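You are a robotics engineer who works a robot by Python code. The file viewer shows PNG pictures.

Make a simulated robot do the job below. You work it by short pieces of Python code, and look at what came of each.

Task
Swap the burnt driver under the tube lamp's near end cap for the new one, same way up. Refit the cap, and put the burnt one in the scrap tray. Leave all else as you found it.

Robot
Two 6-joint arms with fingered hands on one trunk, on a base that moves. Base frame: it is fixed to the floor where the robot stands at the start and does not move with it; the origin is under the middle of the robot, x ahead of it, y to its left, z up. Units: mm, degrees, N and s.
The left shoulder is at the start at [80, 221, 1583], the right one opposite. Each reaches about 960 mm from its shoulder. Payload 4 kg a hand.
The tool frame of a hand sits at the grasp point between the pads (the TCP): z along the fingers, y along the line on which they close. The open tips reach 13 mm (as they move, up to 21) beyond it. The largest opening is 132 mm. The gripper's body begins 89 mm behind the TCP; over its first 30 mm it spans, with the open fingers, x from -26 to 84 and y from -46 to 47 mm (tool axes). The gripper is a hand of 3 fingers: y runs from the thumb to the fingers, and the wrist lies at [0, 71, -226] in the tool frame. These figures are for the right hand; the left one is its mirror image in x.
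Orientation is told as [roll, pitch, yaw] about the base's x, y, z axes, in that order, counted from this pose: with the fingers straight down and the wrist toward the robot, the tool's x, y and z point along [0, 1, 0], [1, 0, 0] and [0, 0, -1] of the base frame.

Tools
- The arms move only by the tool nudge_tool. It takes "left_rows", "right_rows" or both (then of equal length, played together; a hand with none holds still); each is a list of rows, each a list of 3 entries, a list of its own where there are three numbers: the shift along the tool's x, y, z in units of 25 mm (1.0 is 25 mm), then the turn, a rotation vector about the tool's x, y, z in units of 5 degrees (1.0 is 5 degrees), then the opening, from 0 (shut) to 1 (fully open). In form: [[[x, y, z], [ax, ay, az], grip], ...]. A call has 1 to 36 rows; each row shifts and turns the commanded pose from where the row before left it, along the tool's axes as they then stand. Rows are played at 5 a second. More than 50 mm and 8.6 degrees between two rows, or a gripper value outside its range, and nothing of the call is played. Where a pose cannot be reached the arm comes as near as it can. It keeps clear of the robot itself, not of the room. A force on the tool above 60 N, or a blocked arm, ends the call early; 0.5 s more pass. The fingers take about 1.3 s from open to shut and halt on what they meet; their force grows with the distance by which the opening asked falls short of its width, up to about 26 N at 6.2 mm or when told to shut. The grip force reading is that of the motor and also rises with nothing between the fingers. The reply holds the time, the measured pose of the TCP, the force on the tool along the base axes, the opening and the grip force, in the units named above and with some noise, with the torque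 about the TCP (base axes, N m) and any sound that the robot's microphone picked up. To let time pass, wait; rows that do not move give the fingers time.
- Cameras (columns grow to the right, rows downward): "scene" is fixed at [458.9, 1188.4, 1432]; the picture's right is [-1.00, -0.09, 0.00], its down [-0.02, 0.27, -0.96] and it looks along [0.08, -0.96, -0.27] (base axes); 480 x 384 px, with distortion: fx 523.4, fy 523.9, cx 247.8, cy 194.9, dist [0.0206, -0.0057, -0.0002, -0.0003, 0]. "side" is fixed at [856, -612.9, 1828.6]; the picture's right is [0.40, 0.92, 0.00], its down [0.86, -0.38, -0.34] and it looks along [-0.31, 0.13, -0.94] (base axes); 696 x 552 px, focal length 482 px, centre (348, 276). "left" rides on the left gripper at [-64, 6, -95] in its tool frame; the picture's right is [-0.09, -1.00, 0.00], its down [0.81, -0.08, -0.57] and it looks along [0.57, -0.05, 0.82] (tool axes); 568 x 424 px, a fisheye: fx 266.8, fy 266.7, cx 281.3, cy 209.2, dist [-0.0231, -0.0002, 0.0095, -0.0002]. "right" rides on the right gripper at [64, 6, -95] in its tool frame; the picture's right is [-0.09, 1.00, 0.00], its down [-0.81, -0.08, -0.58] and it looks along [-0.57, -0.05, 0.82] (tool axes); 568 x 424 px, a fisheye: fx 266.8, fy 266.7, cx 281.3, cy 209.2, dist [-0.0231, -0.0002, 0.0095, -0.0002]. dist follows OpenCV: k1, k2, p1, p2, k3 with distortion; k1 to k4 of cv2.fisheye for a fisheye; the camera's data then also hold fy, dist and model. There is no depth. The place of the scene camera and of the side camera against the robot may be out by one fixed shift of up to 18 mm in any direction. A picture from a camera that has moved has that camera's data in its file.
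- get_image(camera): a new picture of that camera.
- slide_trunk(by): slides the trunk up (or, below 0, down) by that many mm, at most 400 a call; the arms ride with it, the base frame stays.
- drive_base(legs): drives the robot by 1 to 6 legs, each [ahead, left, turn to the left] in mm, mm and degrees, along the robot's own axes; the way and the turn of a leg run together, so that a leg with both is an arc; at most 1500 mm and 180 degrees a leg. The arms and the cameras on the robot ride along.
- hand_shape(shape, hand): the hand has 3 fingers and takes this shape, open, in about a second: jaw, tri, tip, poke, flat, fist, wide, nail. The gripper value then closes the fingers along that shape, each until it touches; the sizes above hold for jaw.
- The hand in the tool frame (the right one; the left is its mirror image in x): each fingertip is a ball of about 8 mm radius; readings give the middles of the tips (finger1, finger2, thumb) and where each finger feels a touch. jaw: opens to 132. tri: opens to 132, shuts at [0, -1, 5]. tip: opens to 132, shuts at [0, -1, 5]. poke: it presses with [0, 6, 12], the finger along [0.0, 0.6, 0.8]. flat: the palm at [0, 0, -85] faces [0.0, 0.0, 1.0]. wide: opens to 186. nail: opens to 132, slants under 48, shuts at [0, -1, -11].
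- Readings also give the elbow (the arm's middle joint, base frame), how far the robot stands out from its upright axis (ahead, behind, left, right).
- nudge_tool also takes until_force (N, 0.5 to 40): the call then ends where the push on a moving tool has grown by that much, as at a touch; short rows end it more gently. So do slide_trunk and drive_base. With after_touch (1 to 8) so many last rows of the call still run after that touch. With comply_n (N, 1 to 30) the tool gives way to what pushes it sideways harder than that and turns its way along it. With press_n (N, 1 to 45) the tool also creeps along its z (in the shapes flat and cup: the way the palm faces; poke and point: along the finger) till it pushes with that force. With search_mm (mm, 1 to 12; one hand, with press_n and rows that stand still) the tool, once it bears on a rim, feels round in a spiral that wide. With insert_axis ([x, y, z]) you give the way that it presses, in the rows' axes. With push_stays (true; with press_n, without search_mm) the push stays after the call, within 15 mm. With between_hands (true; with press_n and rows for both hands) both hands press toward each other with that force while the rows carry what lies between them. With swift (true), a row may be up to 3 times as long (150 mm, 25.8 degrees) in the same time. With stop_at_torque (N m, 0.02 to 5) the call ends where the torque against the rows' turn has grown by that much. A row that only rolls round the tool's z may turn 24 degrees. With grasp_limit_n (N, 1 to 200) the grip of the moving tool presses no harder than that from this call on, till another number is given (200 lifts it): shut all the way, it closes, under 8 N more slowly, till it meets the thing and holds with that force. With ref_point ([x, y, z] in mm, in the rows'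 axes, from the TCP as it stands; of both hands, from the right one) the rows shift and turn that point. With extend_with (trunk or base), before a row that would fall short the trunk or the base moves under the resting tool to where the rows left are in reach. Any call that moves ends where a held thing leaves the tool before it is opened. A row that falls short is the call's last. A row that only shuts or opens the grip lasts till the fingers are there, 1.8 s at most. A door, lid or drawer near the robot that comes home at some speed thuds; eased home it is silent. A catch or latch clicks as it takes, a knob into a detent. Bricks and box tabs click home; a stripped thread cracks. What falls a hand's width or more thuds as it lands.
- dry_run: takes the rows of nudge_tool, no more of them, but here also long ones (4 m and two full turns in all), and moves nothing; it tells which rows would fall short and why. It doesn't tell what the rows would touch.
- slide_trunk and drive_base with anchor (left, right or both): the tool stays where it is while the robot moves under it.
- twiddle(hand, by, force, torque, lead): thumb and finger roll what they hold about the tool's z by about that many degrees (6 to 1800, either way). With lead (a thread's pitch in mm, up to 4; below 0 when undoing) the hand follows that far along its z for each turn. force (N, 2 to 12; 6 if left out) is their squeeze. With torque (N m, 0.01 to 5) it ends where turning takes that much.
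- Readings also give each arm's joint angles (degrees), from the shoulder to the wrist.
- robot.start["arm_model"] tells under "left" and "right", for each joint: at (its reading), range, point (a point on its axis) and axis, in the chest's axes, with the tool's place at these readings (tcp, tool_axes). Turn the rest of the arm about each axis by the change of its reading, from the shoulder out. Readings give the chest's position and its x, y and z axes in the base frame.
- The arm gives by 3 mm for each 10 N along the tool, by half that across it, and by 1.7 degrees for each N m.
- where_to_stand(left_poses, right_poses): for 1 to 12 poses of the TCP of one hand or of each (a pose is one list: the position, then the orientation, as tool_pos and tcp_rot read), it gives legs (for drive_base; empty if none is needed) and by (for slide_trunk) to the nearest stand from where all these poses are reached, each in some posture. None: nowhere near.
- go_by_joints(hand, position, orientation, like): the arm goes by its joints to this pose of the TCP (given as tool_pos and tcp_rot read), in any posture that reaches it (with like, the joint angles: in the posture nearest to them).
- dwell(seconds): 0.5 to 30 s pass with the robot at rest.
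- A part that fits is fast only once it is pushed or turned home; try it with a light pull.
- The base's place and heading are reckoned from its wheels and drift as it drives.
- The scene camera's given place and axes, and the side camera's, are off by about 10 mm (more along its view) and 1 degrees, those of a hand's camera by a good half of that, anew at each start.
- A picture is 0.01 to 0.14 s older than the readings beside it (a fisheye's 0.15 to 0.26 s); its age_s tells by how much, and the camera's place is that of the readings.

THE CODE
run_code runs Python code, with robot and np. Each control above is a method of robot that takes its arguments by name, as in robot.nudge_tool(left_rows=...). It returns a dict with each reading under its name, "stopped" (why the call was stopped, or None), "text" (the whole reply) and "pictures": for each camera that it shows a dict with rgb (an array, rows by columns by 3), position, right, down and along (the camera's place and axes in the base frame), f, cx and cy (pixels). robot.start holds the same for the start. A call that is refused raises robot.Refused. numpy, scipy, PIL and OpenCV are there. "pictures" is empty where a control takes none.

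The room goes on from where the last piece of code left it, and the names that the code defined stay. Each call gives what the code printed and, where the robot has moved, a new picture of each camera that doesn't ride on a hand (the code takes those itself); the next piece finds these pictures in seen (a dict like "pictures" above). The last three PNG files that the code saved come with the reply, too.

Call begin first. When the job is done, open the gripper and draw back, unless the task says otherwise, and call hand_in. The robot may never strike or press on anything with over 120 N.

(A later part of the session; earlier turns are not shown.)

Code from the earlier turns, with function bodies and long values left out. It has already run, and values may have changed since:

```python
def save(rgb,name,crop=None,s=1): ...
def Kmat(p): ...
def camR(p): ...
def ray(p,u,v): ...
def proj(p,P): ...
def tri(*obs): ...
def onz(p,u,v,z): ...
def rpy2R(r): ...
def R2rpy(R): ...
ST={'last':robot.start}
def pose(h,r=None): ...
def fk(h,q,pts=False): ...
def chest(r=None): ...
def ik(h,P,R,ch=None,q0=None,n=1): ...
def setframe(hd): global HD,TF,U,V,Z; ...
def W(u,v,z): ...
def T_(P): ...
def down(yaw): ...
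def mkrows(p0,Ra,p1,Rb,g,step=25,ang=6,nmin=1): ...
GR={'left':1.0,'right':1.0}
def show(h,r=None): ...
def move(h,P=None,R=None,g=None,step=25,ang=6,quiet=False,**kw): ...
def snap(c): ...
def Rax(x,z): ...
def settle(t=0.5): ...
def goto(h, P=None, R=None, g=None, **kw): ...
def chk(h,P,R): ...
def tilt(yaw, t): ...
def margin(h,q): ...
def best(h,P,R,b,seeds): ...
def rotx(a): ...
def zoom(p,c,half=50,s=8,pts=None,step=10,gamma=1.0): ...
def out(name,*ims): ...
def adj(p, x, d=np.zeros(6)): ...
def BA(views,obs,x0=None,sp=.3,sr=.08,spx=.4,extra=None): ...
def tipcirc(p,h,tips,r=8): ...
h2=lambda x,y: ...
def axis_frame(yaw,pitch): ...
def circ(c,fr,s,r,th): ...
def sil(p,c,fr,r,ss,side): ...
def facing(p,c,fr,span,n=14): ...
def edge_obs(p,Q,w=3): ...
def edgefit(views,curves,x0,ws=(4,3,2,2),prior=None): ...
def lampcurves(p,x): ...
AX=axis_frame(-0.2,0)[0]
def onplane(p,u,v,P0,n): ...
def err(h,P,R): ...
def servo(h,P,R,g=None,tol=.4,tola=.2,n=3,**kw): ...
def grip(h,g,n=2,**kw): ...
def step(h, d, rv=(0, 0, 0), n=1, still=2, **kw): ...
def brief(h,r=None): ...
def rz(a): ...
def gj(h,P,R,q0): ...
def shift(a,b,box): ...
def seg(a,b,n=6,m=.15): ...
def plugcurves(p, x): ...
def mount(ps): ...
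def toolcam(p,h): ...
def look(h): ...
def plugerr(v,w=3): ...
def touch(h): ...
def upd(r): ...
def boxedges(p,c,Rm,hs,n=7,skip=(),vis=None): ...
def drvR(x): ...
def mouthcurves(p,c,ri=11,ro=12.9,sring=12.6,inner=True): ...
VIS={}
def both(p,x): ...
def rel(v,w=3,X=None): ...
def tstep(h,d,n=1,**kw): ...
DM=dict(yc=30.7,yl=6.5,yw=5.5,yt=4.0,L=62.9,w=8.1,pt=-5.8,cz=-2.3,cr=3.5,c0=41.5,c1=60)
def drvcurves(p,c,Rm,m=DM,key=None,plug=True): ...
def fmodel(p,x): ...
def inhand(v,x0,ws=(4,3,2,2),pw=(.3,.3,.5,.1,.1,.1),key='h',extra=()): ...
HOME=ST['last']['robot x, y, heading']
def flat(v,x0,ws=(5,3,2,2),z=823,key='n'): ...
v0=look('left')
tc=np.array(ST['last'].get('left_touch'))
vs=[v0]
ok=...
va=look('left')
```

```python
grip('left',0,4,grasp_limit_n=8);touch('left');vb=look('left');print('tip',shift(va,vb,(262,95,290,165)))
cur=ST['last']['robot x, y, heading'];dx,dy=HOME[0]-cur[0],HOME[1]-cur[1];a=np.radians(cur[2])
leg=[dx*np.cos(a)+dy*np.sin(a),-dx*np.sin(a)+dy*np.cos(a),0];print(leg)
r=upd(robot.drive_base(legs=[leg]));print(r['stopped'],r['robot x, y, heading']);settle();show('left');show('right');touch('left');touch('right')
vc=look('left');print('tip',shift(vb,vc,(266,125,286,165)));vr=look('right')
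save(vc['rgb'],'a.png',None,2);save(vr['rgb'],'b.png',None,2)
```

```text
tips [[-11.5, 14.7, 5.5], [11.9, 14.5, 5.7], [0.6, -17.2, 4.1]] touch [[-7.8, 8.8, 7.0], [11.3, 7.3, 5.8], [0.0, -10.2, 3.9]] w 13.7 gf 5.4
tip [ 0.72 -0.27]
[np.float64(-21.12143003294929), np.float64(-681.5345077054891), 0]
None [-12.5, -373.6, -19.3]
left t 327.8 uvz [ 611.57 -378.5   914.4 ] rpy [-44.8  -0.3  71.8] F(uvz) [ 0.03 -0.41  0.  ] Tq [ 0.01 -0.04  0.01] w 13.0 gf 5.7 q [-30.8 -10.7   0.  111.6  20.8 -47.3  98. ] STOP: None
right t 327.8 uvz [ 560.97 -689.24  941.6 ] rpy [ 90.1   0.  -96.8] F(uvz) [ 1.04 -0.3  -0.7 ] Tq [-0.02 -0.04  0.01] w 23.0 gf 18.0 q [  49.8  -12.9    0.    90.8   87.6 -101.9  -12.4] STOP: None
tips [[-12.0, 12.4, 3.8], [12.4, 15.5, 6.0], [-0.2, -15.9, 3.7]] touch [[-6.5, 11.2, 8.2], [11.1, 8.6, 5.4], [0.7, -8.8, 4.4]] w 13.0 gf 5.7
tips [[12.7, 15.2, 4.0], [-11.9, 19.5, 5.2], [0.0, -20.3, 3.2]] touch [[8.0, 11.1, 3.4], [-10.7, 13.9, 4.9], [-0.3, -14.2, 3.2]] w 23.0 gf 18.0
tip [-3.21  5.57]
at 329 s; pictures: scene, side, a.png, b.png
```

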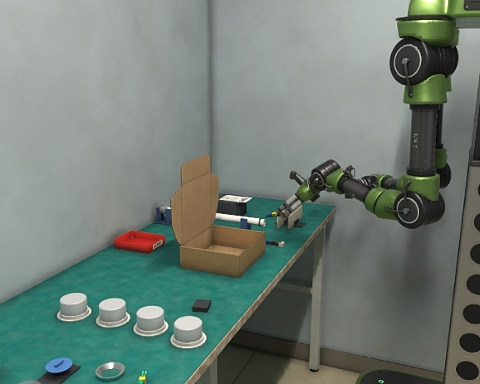

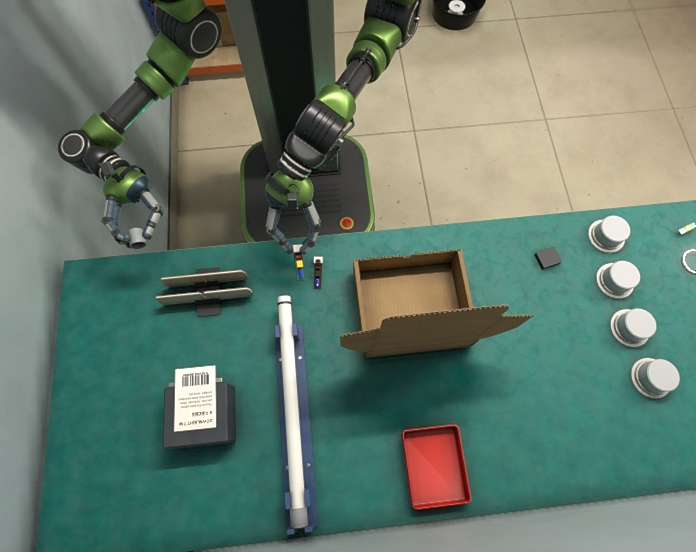

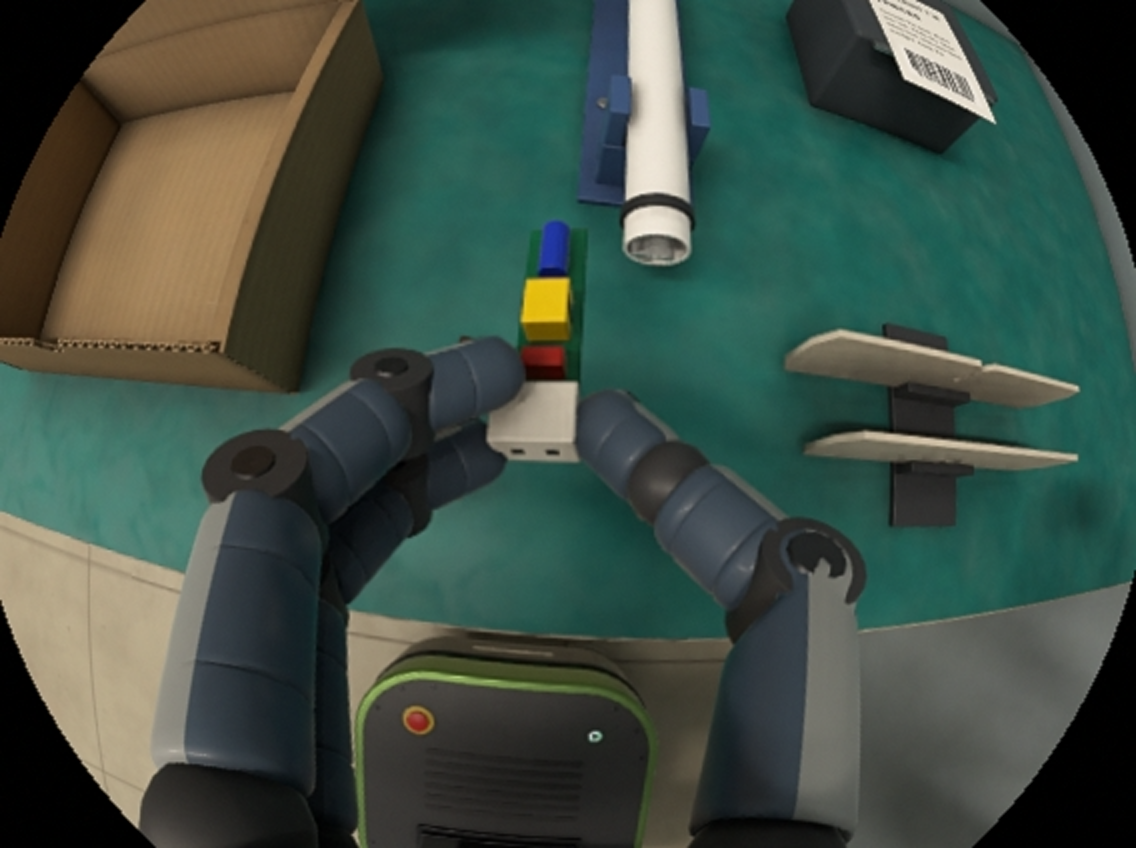

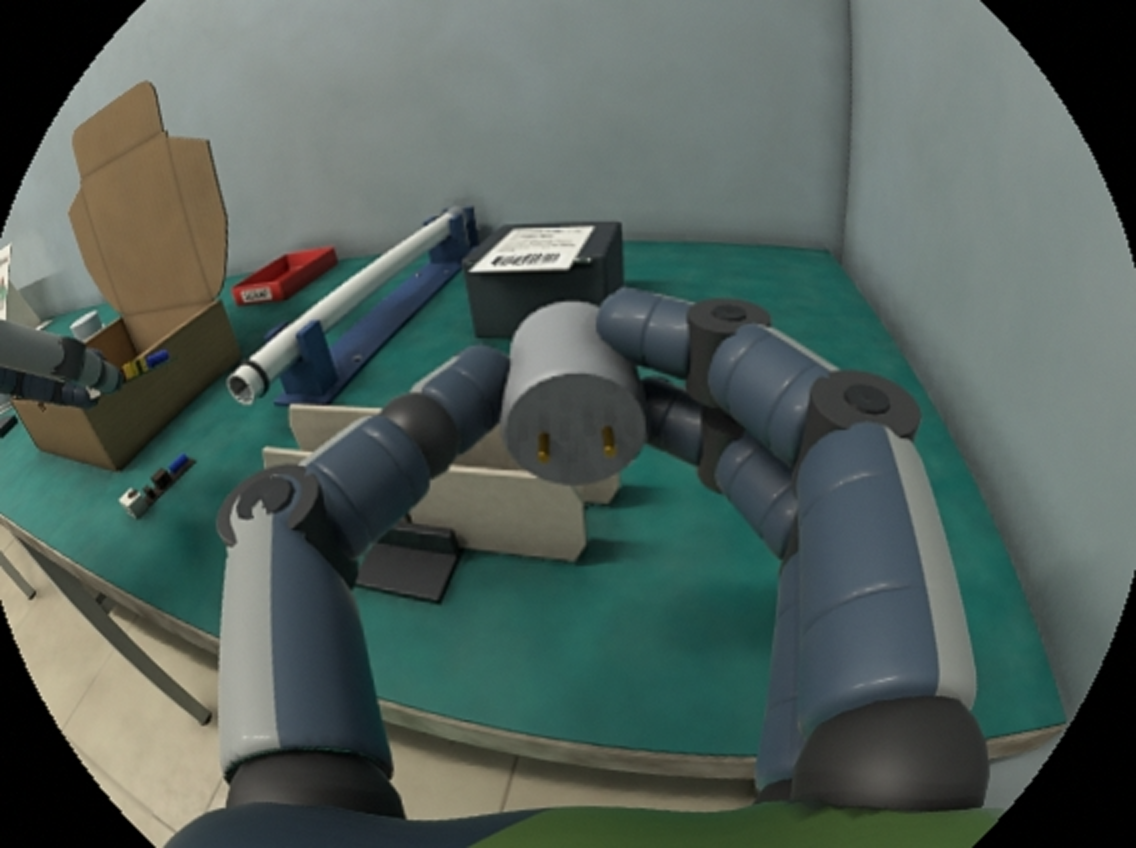

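```python
VIS.clear()
def mouthfit(v,x0,ws=(5,3,2,2),pw=(.2,.2,2)):
    x0=np.array(x0,float)
    return edgefit([v],lambda p,x:mouthcurves(p,W(*x),12),x0,ws=ws,prior=lambda y:(y-x0)*np.array(pw))
c=T_(onz(vc,328.7,124.5,849.5));print(c)
xm_l=mouthfit(vc,c)
P,R=vc['tcp'];c=T_(P+R@np.array([.8,.8,5.5]))
best_=None
for pit in (-10,-15,-20,-25):
    VIS.clear();x=inhand(vc,np.r_[c,0,pit,-8],ws=(5,3,2,2),pw=(.3,.3,.5,.05,.05,.05))
xh=x
out('a.png',zoom(vc,(290,165),(70,80),5,np.vstack([proj(vc,C) for C in drvcurves(vc,W(*xh[:3]),drvR(xh),DM,'h')+mouthcurves(vc,W(*xm_l),12)]),gamma=.7),
 zoom(vr,(85,190),50,8,np.vstack([proj(vr,C) for C in drvcurves(vr,W(*xh[:3]),drvR(xh),DM,'h')+mouthcurves(vr,W(*xm_l),12)]),gamma=.7))
```

```text
[ 695.38 -417.66  849.5 ]
n 65 med 0.22 x [ 695.28 -417.32  849.5 ]
n 123 med 0.17 x [ 614.48 -376.4   908.86   -0.76  -10.61  -11.45]
n 123 med 0.18 x [ 614.48 -376.4   908.86   -0.76  -10.61  -11.44]
n 123 med 0.18 x [ 614.48 -376.4   908.86   -0.76  -10.61  -11.45]
n 123 med 0.18 x [ 614.48 -376.4   908.85   -0.76  -10.6   -11.46]
at 329 s; pictures: a.png
```

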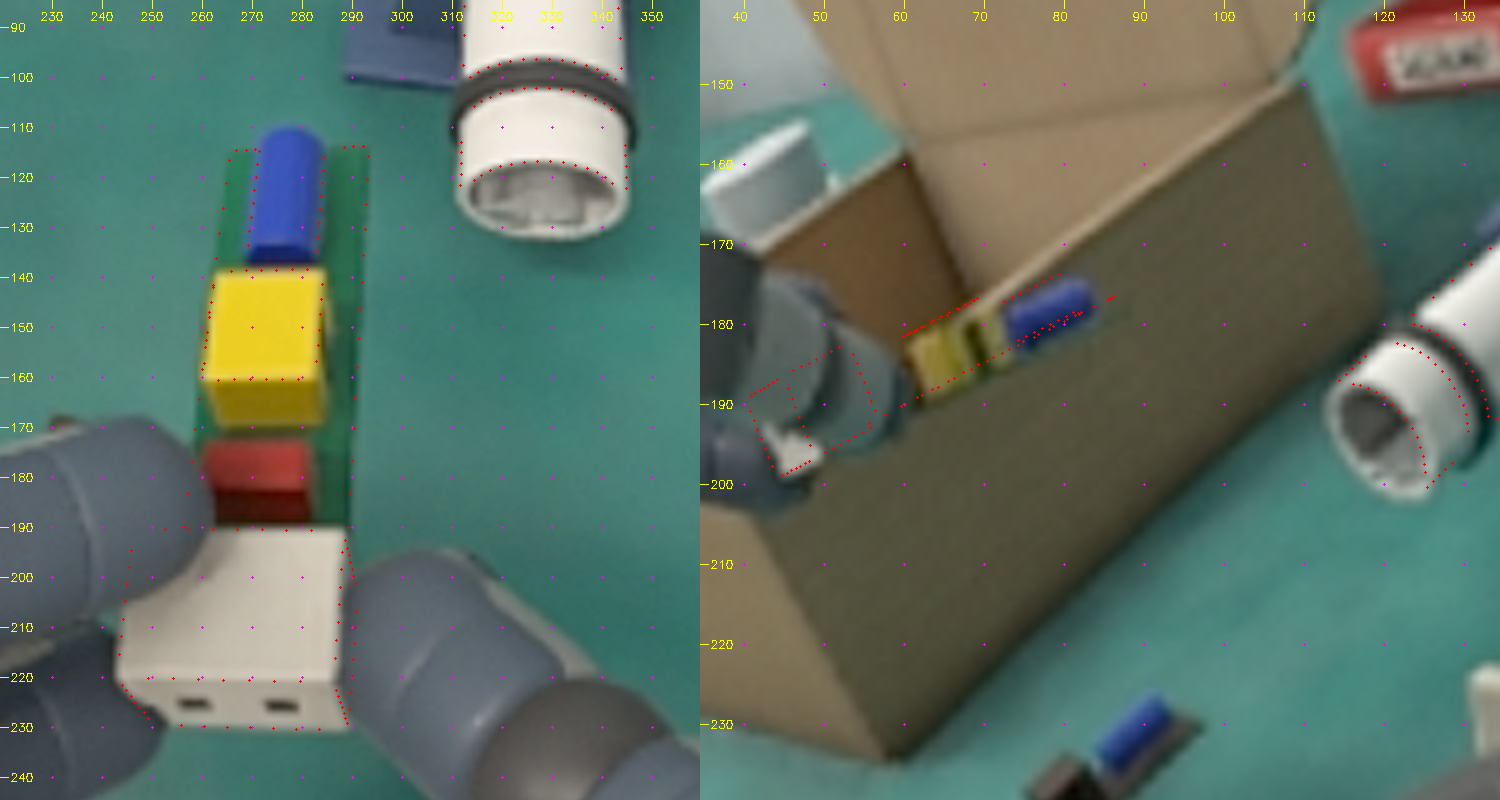

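```python
xh[4]=-11.3
def plan(v,xh,cP,Rdes):
    P,R=v['tcp'];Rd=drvR(xh);dR=Rdes@Rd.T;Rn=dR@R
    return cP-dR@(W(*xh[:3])-P),Rn
RT=drvR([0,0,0,-.2,0,0]);MO=W(*xm_l)
Pn,Rn=plan(vc,xh,MO-AX*75+Z*3.3,RT)
print(T_(Pn),R2rpy(Rn))
for d in (0,30,62): print(ik('left',Pn+AX*d,Rn)[0].round(0))
if chk('left',Pn,Rn):
    move('left',Pn,Rn,step=10,ang=2.5)
    v=look('left');touch('left');vr=snap('right');vr=toolcam(vr,'right')
    VIS.clear();xm=mouthfit(v,xm_l);P,R=v['tcp']
    xh2=inhand(v,np.r_[T_(MO-AX*75+Z*3.3),0,0,0],ws=(6,4,3,2,2),pw=(.3,.3,.5,.05,.05,.05))
    out('a.png',zoom(v,(280,145),(60,90),4,np.vstack([proj(v,C) for C in drvcurves(v,W(*xh2[:3]),drvR(xh2),DM,'h')+mouthcurves(v,W(*xm),12)]),gamma=.7),
     zoom(vr,(100,205),45,8,np.vstack([proj(vr,C) for C in drvcurves(vr,W(*xh2[:3]),drvR(xh2),DM,'h')+mouthcurves(vr,W(*xm),12)]),gamma=.7))
```

```text
[ 616.27 -420.14  857.13] [-56.14 -11.72  72.42]
[-43.  -6.   0.  94.  -6. -31. 111.]
[-40.  -3.   0.  90.  -1. -31. 105.]
[-37.   1.   0.  86.   4. -31.  99.]
left t 331.1 uvz [ 616.16 -419.42  856.5 ] rpy [-56.1 -11.7  72.3] F(uvz) [-0.1  -0.66 -0.4 ] Tq [-0.05 -0.02  0.03] w 14.1 gf 5.8 q [-43.   -6.6   0.   94.3  -6.4 -31.2 111.1] STOP: None
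tips [[-12.1, 12.2, 5.4], [11.7, 13.5, 4.5], [-0.2, -15.9, 3.7]] touch [[-5.3, 10.6, 8.1], [11.3, 8.1, 3.5], [0.7, -8.9, 3.7]] w 14.1 gf 6.1
n 65 med 0.29 x [ 694.37 -417.21  849.56]
n 119 med 0.22 x [ 619.8  -416.17  852.31    1.18   -0.71    0.36]
at 332 s; pictures: scene, side, a.png
```

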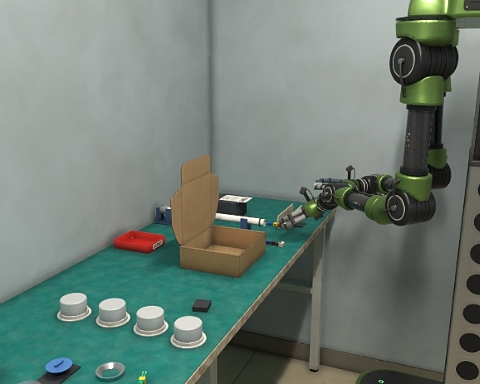

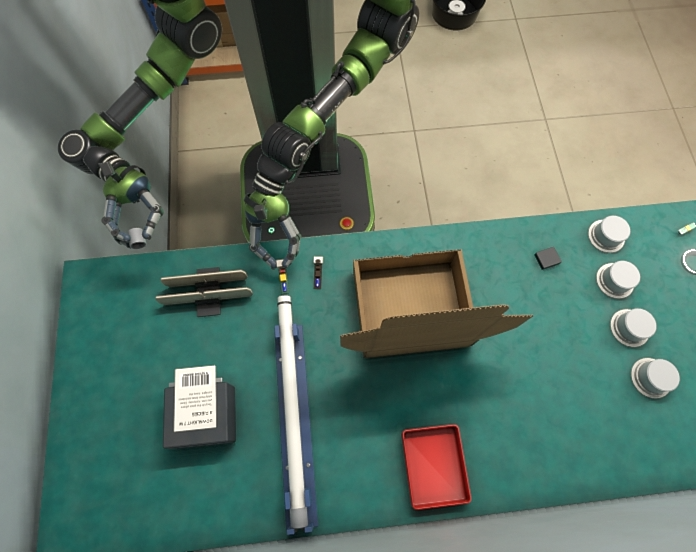

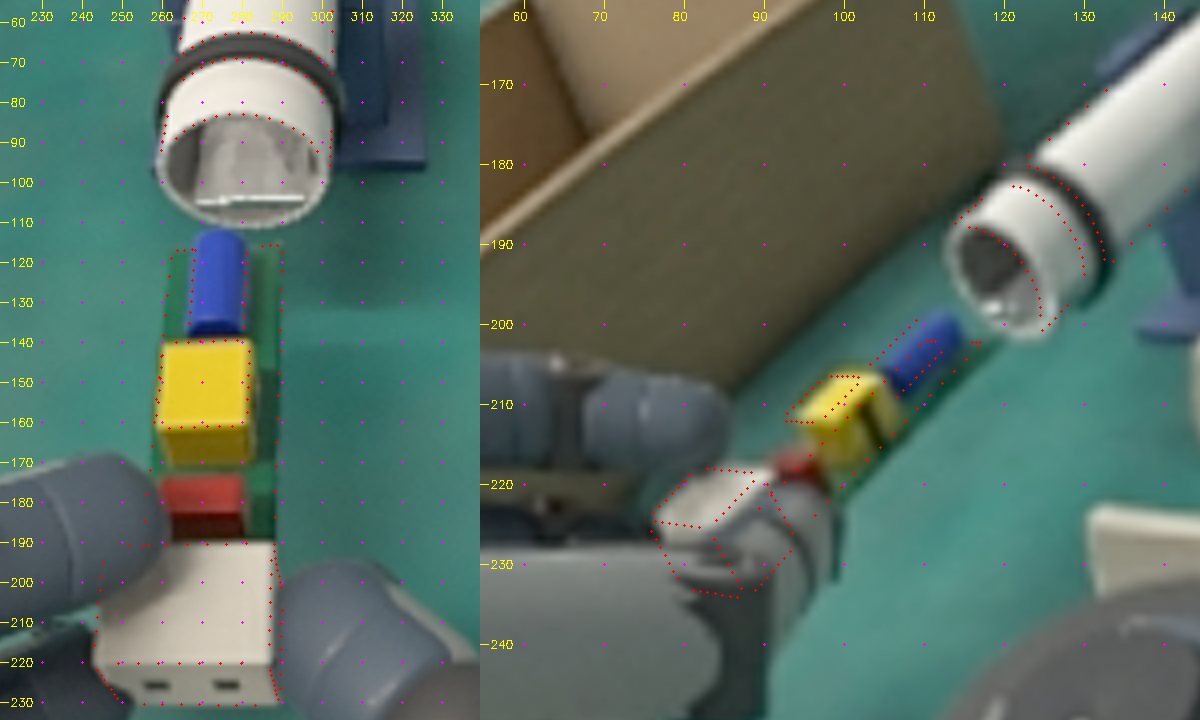

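```python
def joint(v,vr,xm0,xh0,ws=(3,2,2)):
    VIS.clear()
    xm=mouthfit(v,xm0);xr=mouthfit(vr,xm,pw=(.2,.2,.2))
    w=dict(vr);w['position']=vr['position']+W(*(xm-xr));w['noplug']=True
    xh0=np.array(xh0,float)
    x=edgefit([v,w],lambda p,x:drvcurves(p,W(*x[:3]),drvR(x),DM,'h',plug=not p.get('noplug')),xh0,ws=ws,prior=lambda y:(y-xh0)*np.array([.3,.3,.5,.05,.05,.05]))
    tip=W(*x[:3])+drvR(x)@np.array([62.9,0,-7]);print('tip bottom - mouth centre',T_(tip)-xm,'plug - mouth',x[:3]-xm)
    out('a.png',zoom(v,(280,145),(60,90),4,np.vstack([proj(v,C) for C in drvcurves(v,W(*x[:3]),drvR(x),DM,'h')+mouthcurves(v,W(*xm),12)]),gamma=.7),
     zoom(w,(105,203),35,10,np.vstack([proj(w,C) for C in drvcurves(w,W(*x[:3]),drvR(x),DM,'h',plug=False)+mouthcurves(w,W(*xm),12)]),gamma=.7))
    return xm,x,T_(tip)-xm
xm,xh3,te=joint(v,vr,xm,xh2)
```

```text
n 65 med 0.29 x [ 694.29 -417.22  849.62]
n 62 med 0.18 x [ 695.5  -418.95  849.91]
n 178 med 0.33 x [ 620.2  -415.93  851.37    1.02   -0.36    1.09]
tip bottom - mouth centre [-11.25   2.54  -5.65] plug - mouth [-74.09   1.29   1.74]
at 332 s; pictures: a.png
```

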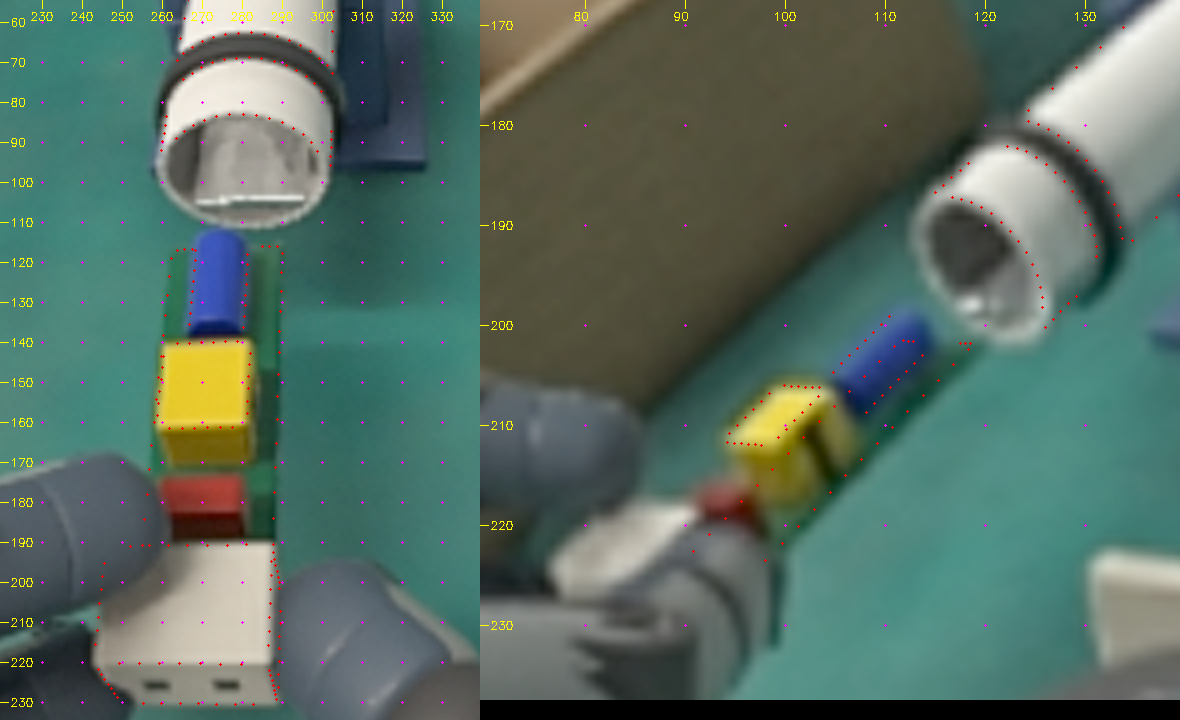

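```python
step('left',W(8,-1.4,2.3),rv=(0,0,-1.1),n=3,still=3)
v=toolcam(snap('left'),'left');vr=toolcam(snap('right'),'right');touch('left')
xm,xh3,te=joint(v,vr,xm,xh3+[8,-1.4,2.3,-1.1,0,0],ws=(4,3,2,2))
```

```text
tips [[-11.9, 12.8, 4.8], [12.2, 15.1, 4.8], [-0.7, -14.5, 3.7]] touch [[-5.4, 10.5, 9.3], [10.0, 8.7, 4.4], [1.5, -7.8, 5.2]] w 12.8 gf 5.7
n 65 med 0.34 x [ 693.47 -417.47  849.54]
n 61 med 0.19 x [ 695.45 -418.93  849.97]
n 174 med 0.33 x [ 627.91 -417.72  853.07   -0.71   -0.65    0.79]
tip bottom - mouth centre [-2.75 -0.94 -4.19] plug - mouth [-65.56  -0.25   3.53]
at 333 s; pictures: scene, side, a.png
```

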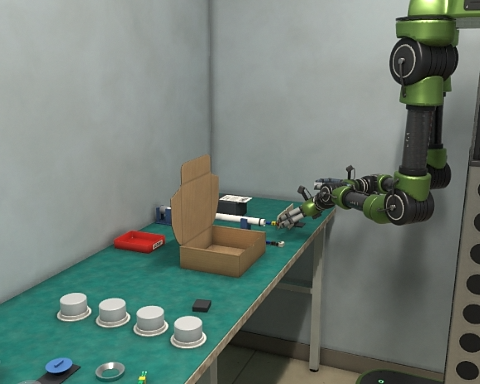

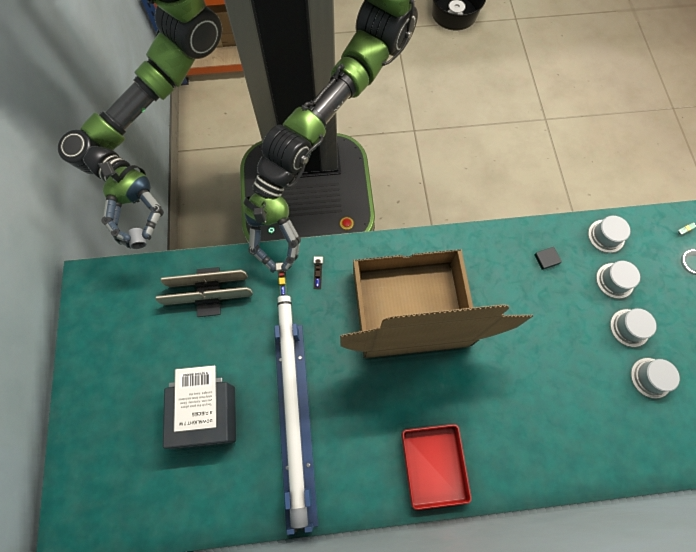

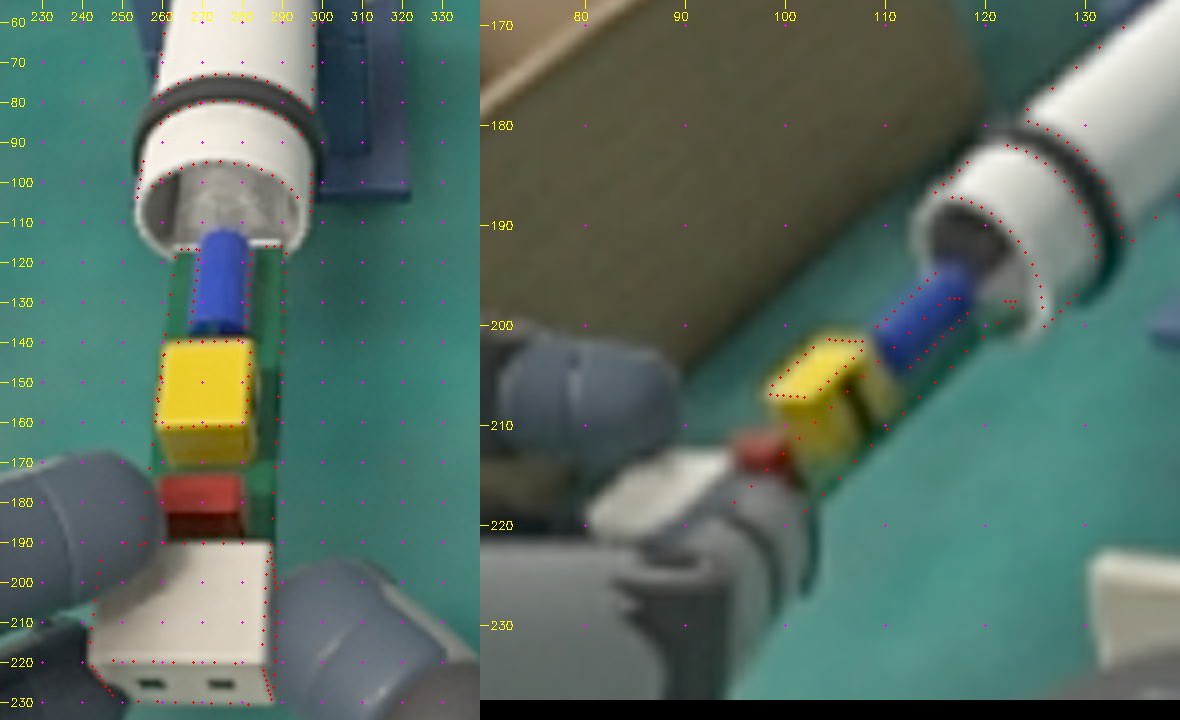

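```python
step('left',W(14,.6,.7),n=7,still=3,until_force=1.5);brief('left')
v=toolcam(snap('left'),'left');vr=toolcam(snap('right'),'right');touch('left')
out('a.png',zoom(v,(280,155),(60,85),4,gamma=.7),zoom(vr,(110,200),35,10,gamma=.7))
```

```text
[ 637.5 -421.1  860.6] F [-0.1 -0.1 -0.3] Tq [-0.03  0.    0.01] w 13.6 None []
tips [[-12.3, 11.9, 3.6], [12.2, 15.1, 4.8], [-0.7, -14.5, 3.7]] touch [[-6.9, 10.2, 7.5], [10.1, 9.5, 5.5], [0.6, -7.9, 4.1]] w 13.6 gf 5.7
at 335 s; pictures: scene, side, a.png
```

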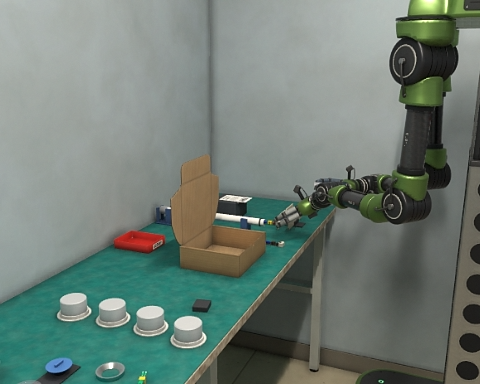

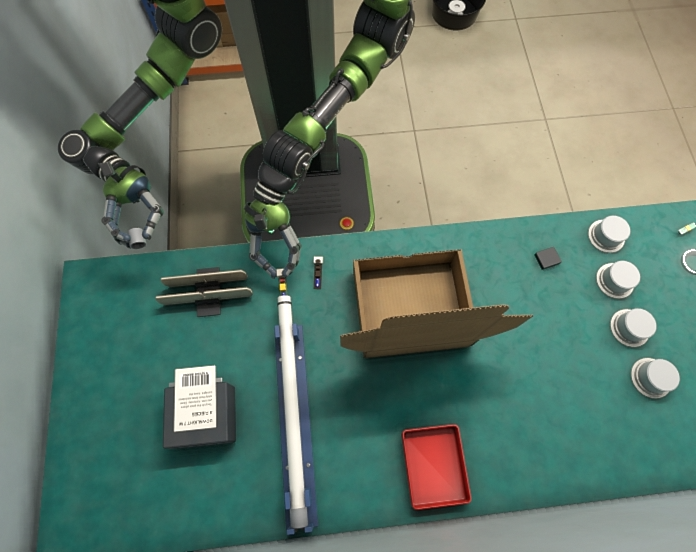

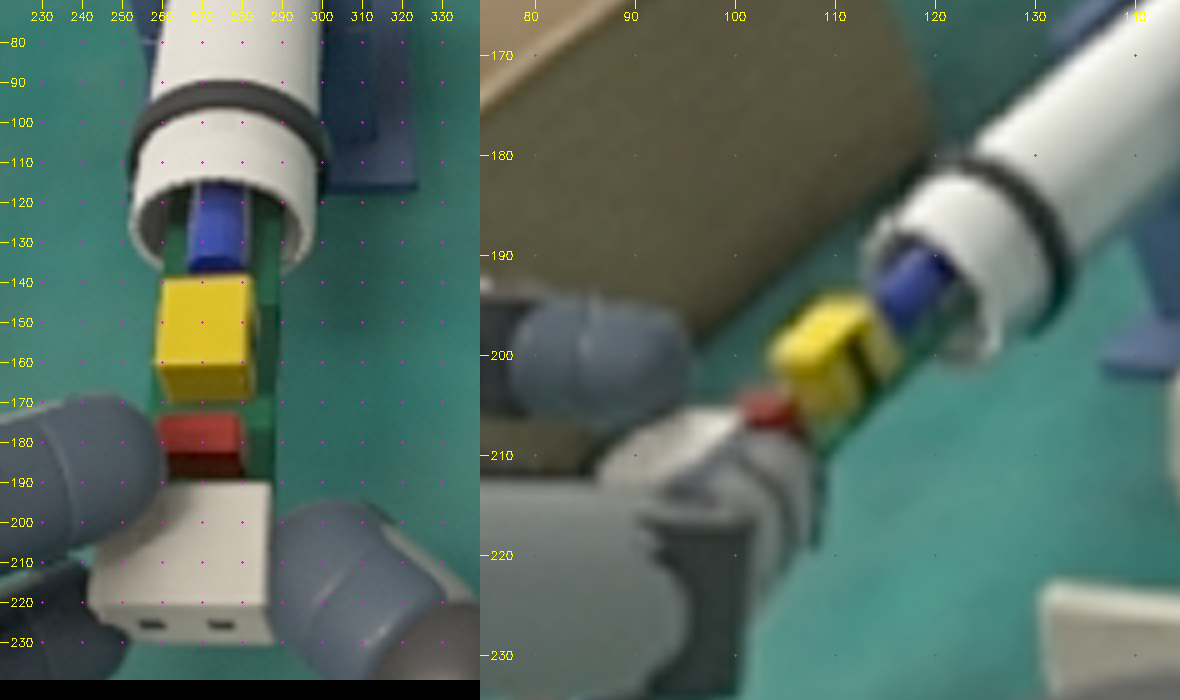

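```python
step('left',W(8,0,-2),n=4,still=0,until_force=1.5);brief('left')
if not ST['last']['stopped']:
    step('left',W(14,0,0),n=7,still=3,until_force=1.5);brief('left')
v0=toolcam(snap('left'),'left')
if not ST['last']['stopped']:
    step('left',W(15,0,-.8),n=8,still=3,until_force=1.5);brief('left')
v=toolcam(snap('left'),'left');vr=toolcam(snap('right'),'right');touch('left')
out('a.png',zoom(v0,(280,165),(55,75),4,gamma=.7),zoom(v,(280,165),(55,75),4,gamma=.7),zoom(vr,(115,197),30,10,gamma=.7))
```

```text
[ 645.5 -421.4  856.8] F [-0.1 -0.1  0.5] Tq [-0.01  0.03 -0.04] w 13.6 None []
[ 660.7 -421.3  858.7] F [ 0.  -0.2 -0.3] Tq [ 0.   -0.01 -0.02] w 13.1 None []
[ 673.3 -422.7  858.8] F [ 0.1 -0.1  0.4] Tq [ 0.03 -0.03 -0.03] w 13.3 None []
tips [[-11.8, 10.7, 5.4], [12.2, 15.1, 5.1], [-0.4, -14.6, 3.0]] touch [[-5.5, 9.8, 9.3], [10.0, 9.3, 4.3], [0.8, -7.3, 3.6]] w 13.3 gf 8.2
at 341 s; pictures: scene, side, a.png
```

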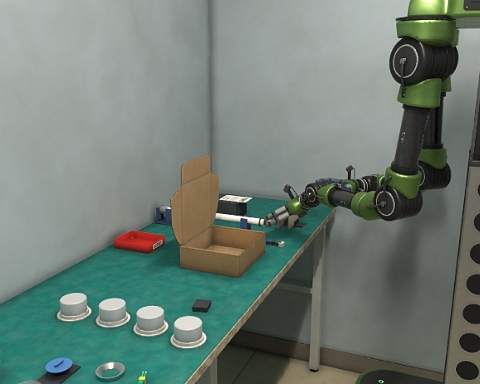

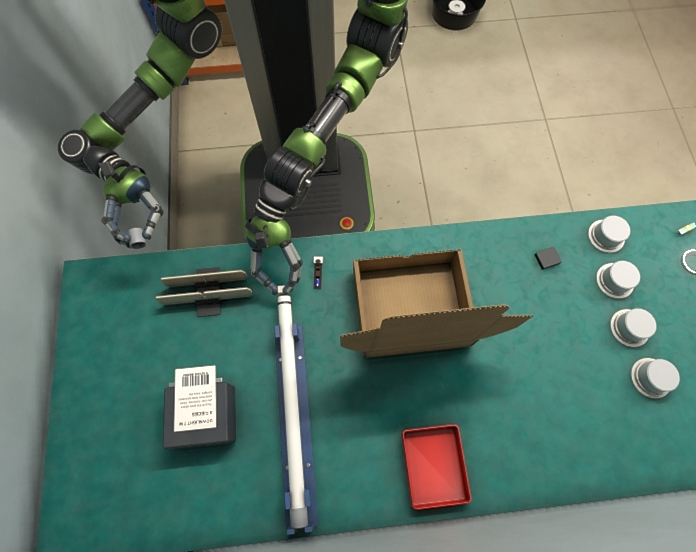

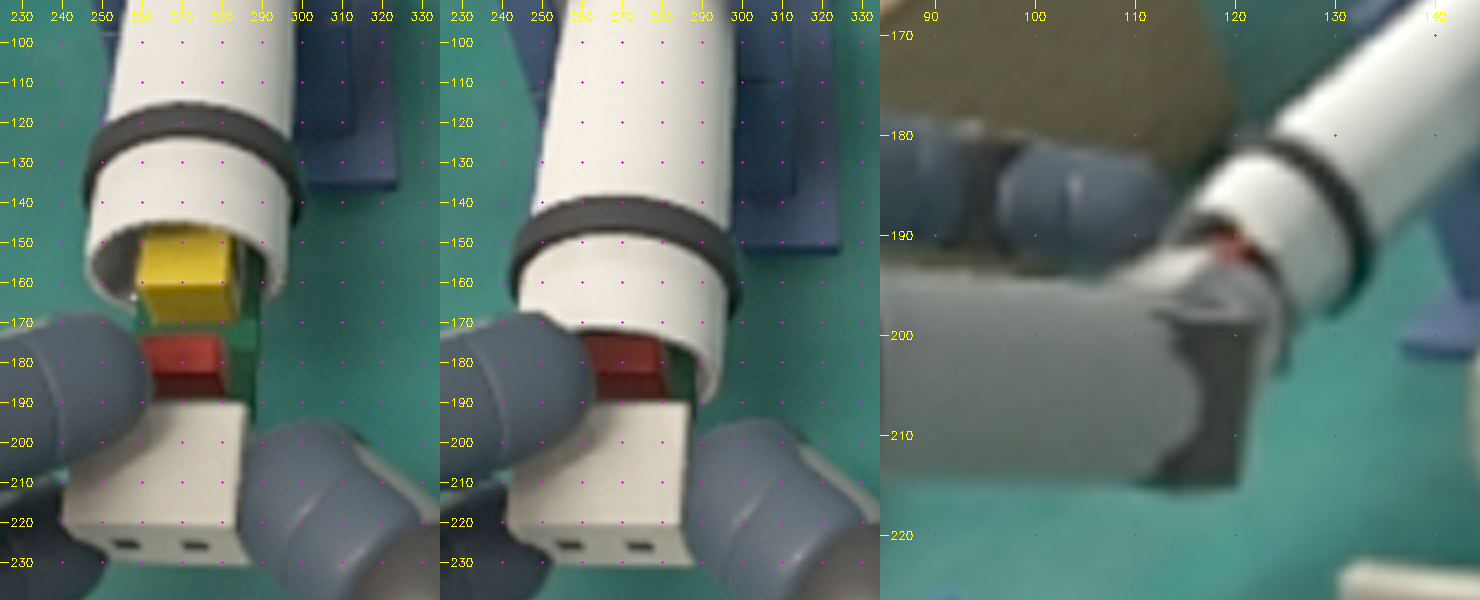

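```python
rows=[[[0,0,0],[0,0,0],g] for g in (0.11,0.13,0.15,0.17,0.19,0.22,0.25,0.28,0.28)]
upd(robot.nudge_tool(left_rows=rows));GR['left']=.28;v0=look('left');touch('left')
step('left',-AX*35+Z*5,n=5)
goto('left',W(638,-419,850),tilt(90,56),step=8,ang=3)
grip('left',0,4,grasp_limit_n=15);v1=look('left');touch('left');vr=look('right')
VIS.clear()
x0=np.array([679,-417.3,850.3,0,0,0,694.3,-417.3,849.5,12,12.6])
XB2=edgefit([v1],both,x0,ws=(6,4,3,2,2),prior=lambda y:(y-x0)*np.array([.1,.1,2,.3,1,.3,.1,.1,2,30,30]))
out('a.png',zoom(v0,(275,185),(55,60),4,gamma=.7),zoom(v1,(275,160),(65,90),4,np.vstack([proj(v1,C) for C in both(v1,XB2)]),gamma=.7),zoom(vr,(115,197),30,8,gamma=.7))
```

```text
tips [[-11.7, 26.9, 4.5], [11.7, 26.2, 5.9], [0.0, -28.1, 4.8]] touch None w 37.6 gf 0.0
left t 347.7 uvz [ 635.83 -417.91  850.2 ] rpy [-56.3  -0.2  72.4] F(uvz) [-0.36 -1.16 -0.2 ] Tq [ 0.01 -0.01  0.02] w 37.5 gf 0.1 q [-37.2  -6.5   0.   91.   17.  -20.7  94.3] STOP: None
tips [[-12.1, 1.2, 3.7], [11.8, 1.5, 3.5], [0.0, -4.0, 2.1]] touch None w 0.1 gf 14.9
n 121 med 0.2 x [ 677.23 -416.78  851.77   -0.76    1.14    0.83  694.09 -416.25  849.63   12.     12.6 ]
at 351 s; pictures: scene, side, a.png
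```

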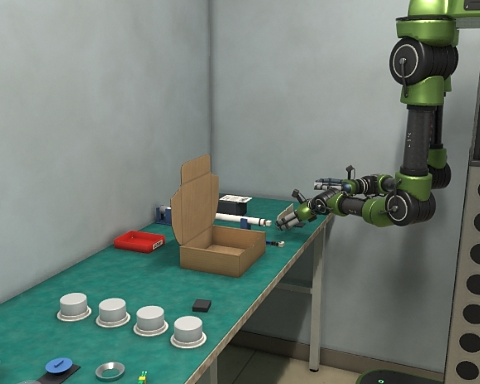

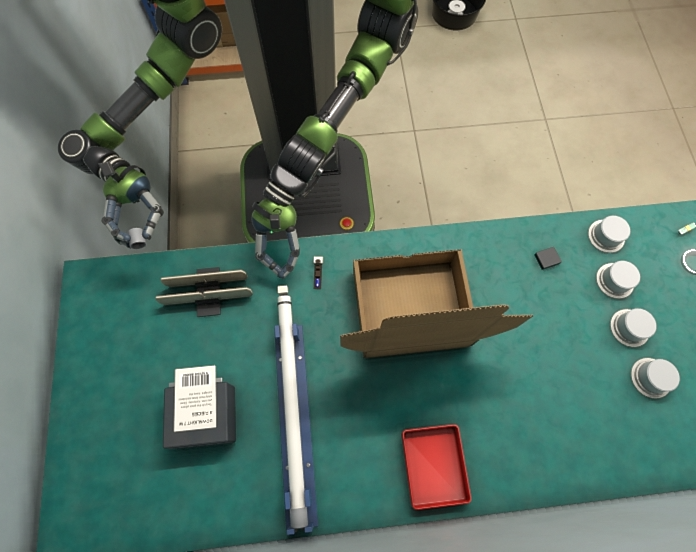

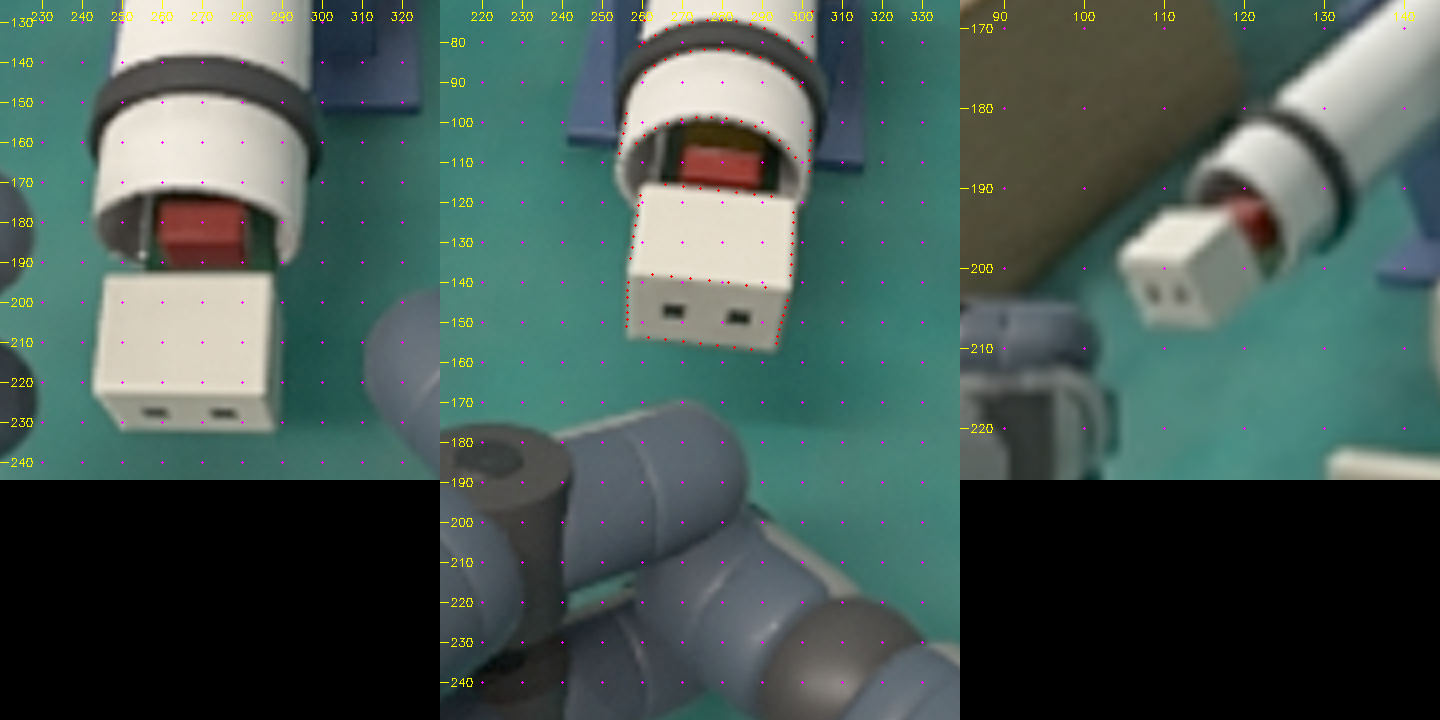

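```python
P,R=pose('left');ball=P+R@np.array([-12,2.2,3.7]);print(T_(ball))
tgt=W(670.2-11,-416.6,850.0)
step('left',tgt-ball,n=4);brief('left')
r=step('left',AX*16,n=16,still=0,until_force=2.5);brief('left');v0=look('left');brief('left');touch('left');vr=look('right')
out('a.png',zoom(v0,(275,160),(65,70),5,gamma=.7),zoom(vr,(115,197),30,10,gamma=.7))
```

```text
[ 645.69 -415.8   858.14]
[ 649.7 -420.5  842. ] F [0.6 0.3 0. ] Tq [-0.03  0.01 -0.02] w 0.1 None []
[ 662.5 -420.1  841.7] F [ 0.1  0.  -0.2] Tq [ 0.02 -0.02 -0.01] w 0.1 stopped in row 16 (left hand): the force on the tool changed by as much as was asked; the commanded pose now lies on the row's line, as far along as the tool got []
[ 662.6 -419.9  841.3] F [-0.1  0.7  0. ] Tq [-0.01 -0.03  0.01] w 0.1 None []
tips [[-12.1, 1.2, 3.7], [11.8, 1.5, 3.5], [0.0, -4.0, 2.1]] touch None w 0.1 gf 15.2
at 357 s; pictures: scene, side, a.png
```

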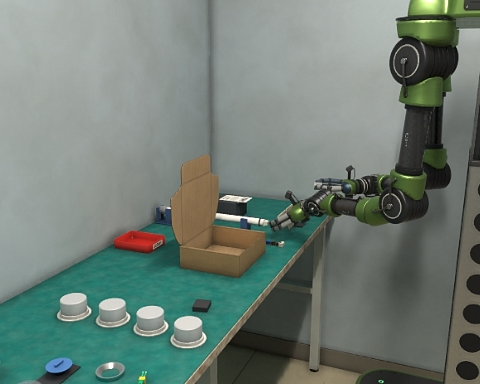

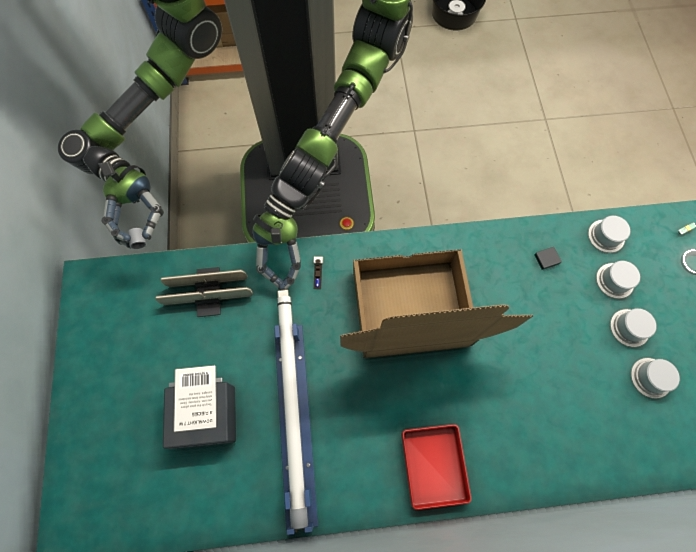

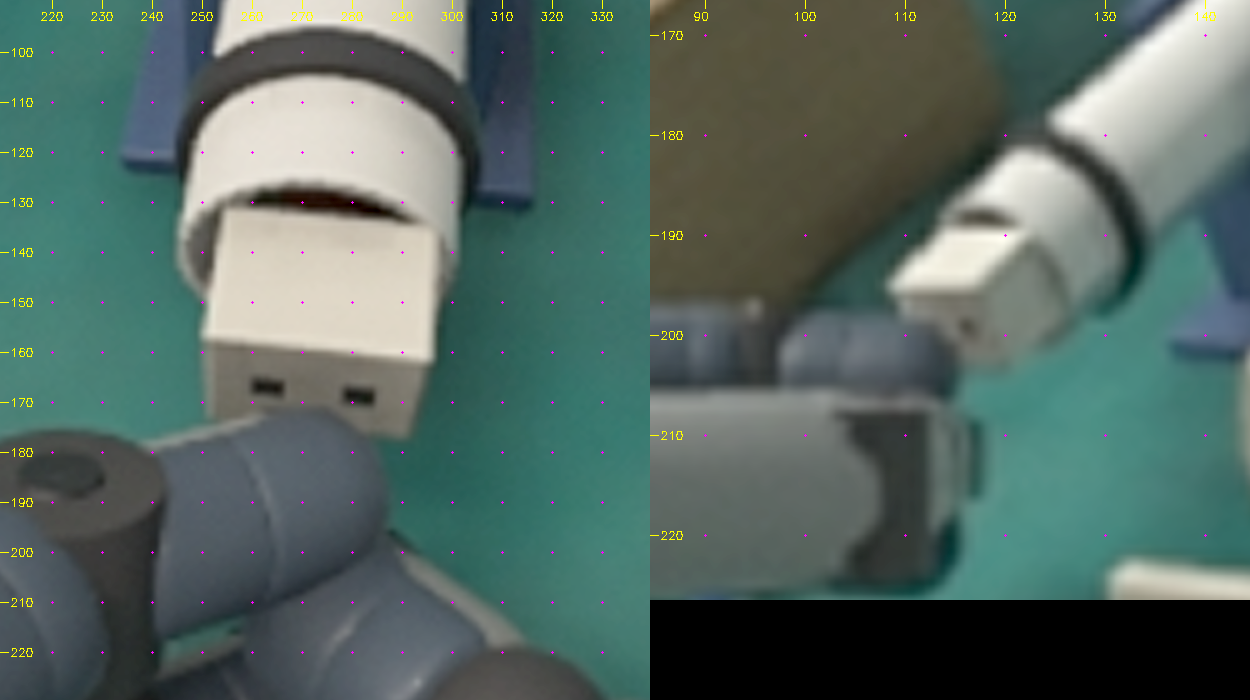

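```python
step('left',W(-1.5,-.5,2.3),n=2)
r=step('left',AX*9,n=12,still=0,until_force=8);brief('left');v0=look('left');brief('left');touch('left');vr=look('right')
out('a.png',zoom(v0,(275,160),(65,70),5,gamma=.7),zoom(vr,(115,197),30,10,gamma=.7))
```

```text
[ 662.7 -420.2  844.7] F [-3.4  0.5  0.1] Tq [ 0.02 -0.04  0.  ] w 0.1 stopped in row 11 (left hand): the force on the tool changed by as much as was asked; the commanded pose now lies on the row's line, as far along as the tool got []
[ 662.6 -420.3  844.7] F [-3.7  0.3  1. ] Tq [ 0.01 -0.06  0.03] w 0.1 None []
tips [[-11.9, 1.0, 2.2], [11.8, 1.5, 3.5], [0.0, -4.0, 2.1]] touch None w 0.1 gf 15.1
at 362 s; pictures: scene, side, a.png
```

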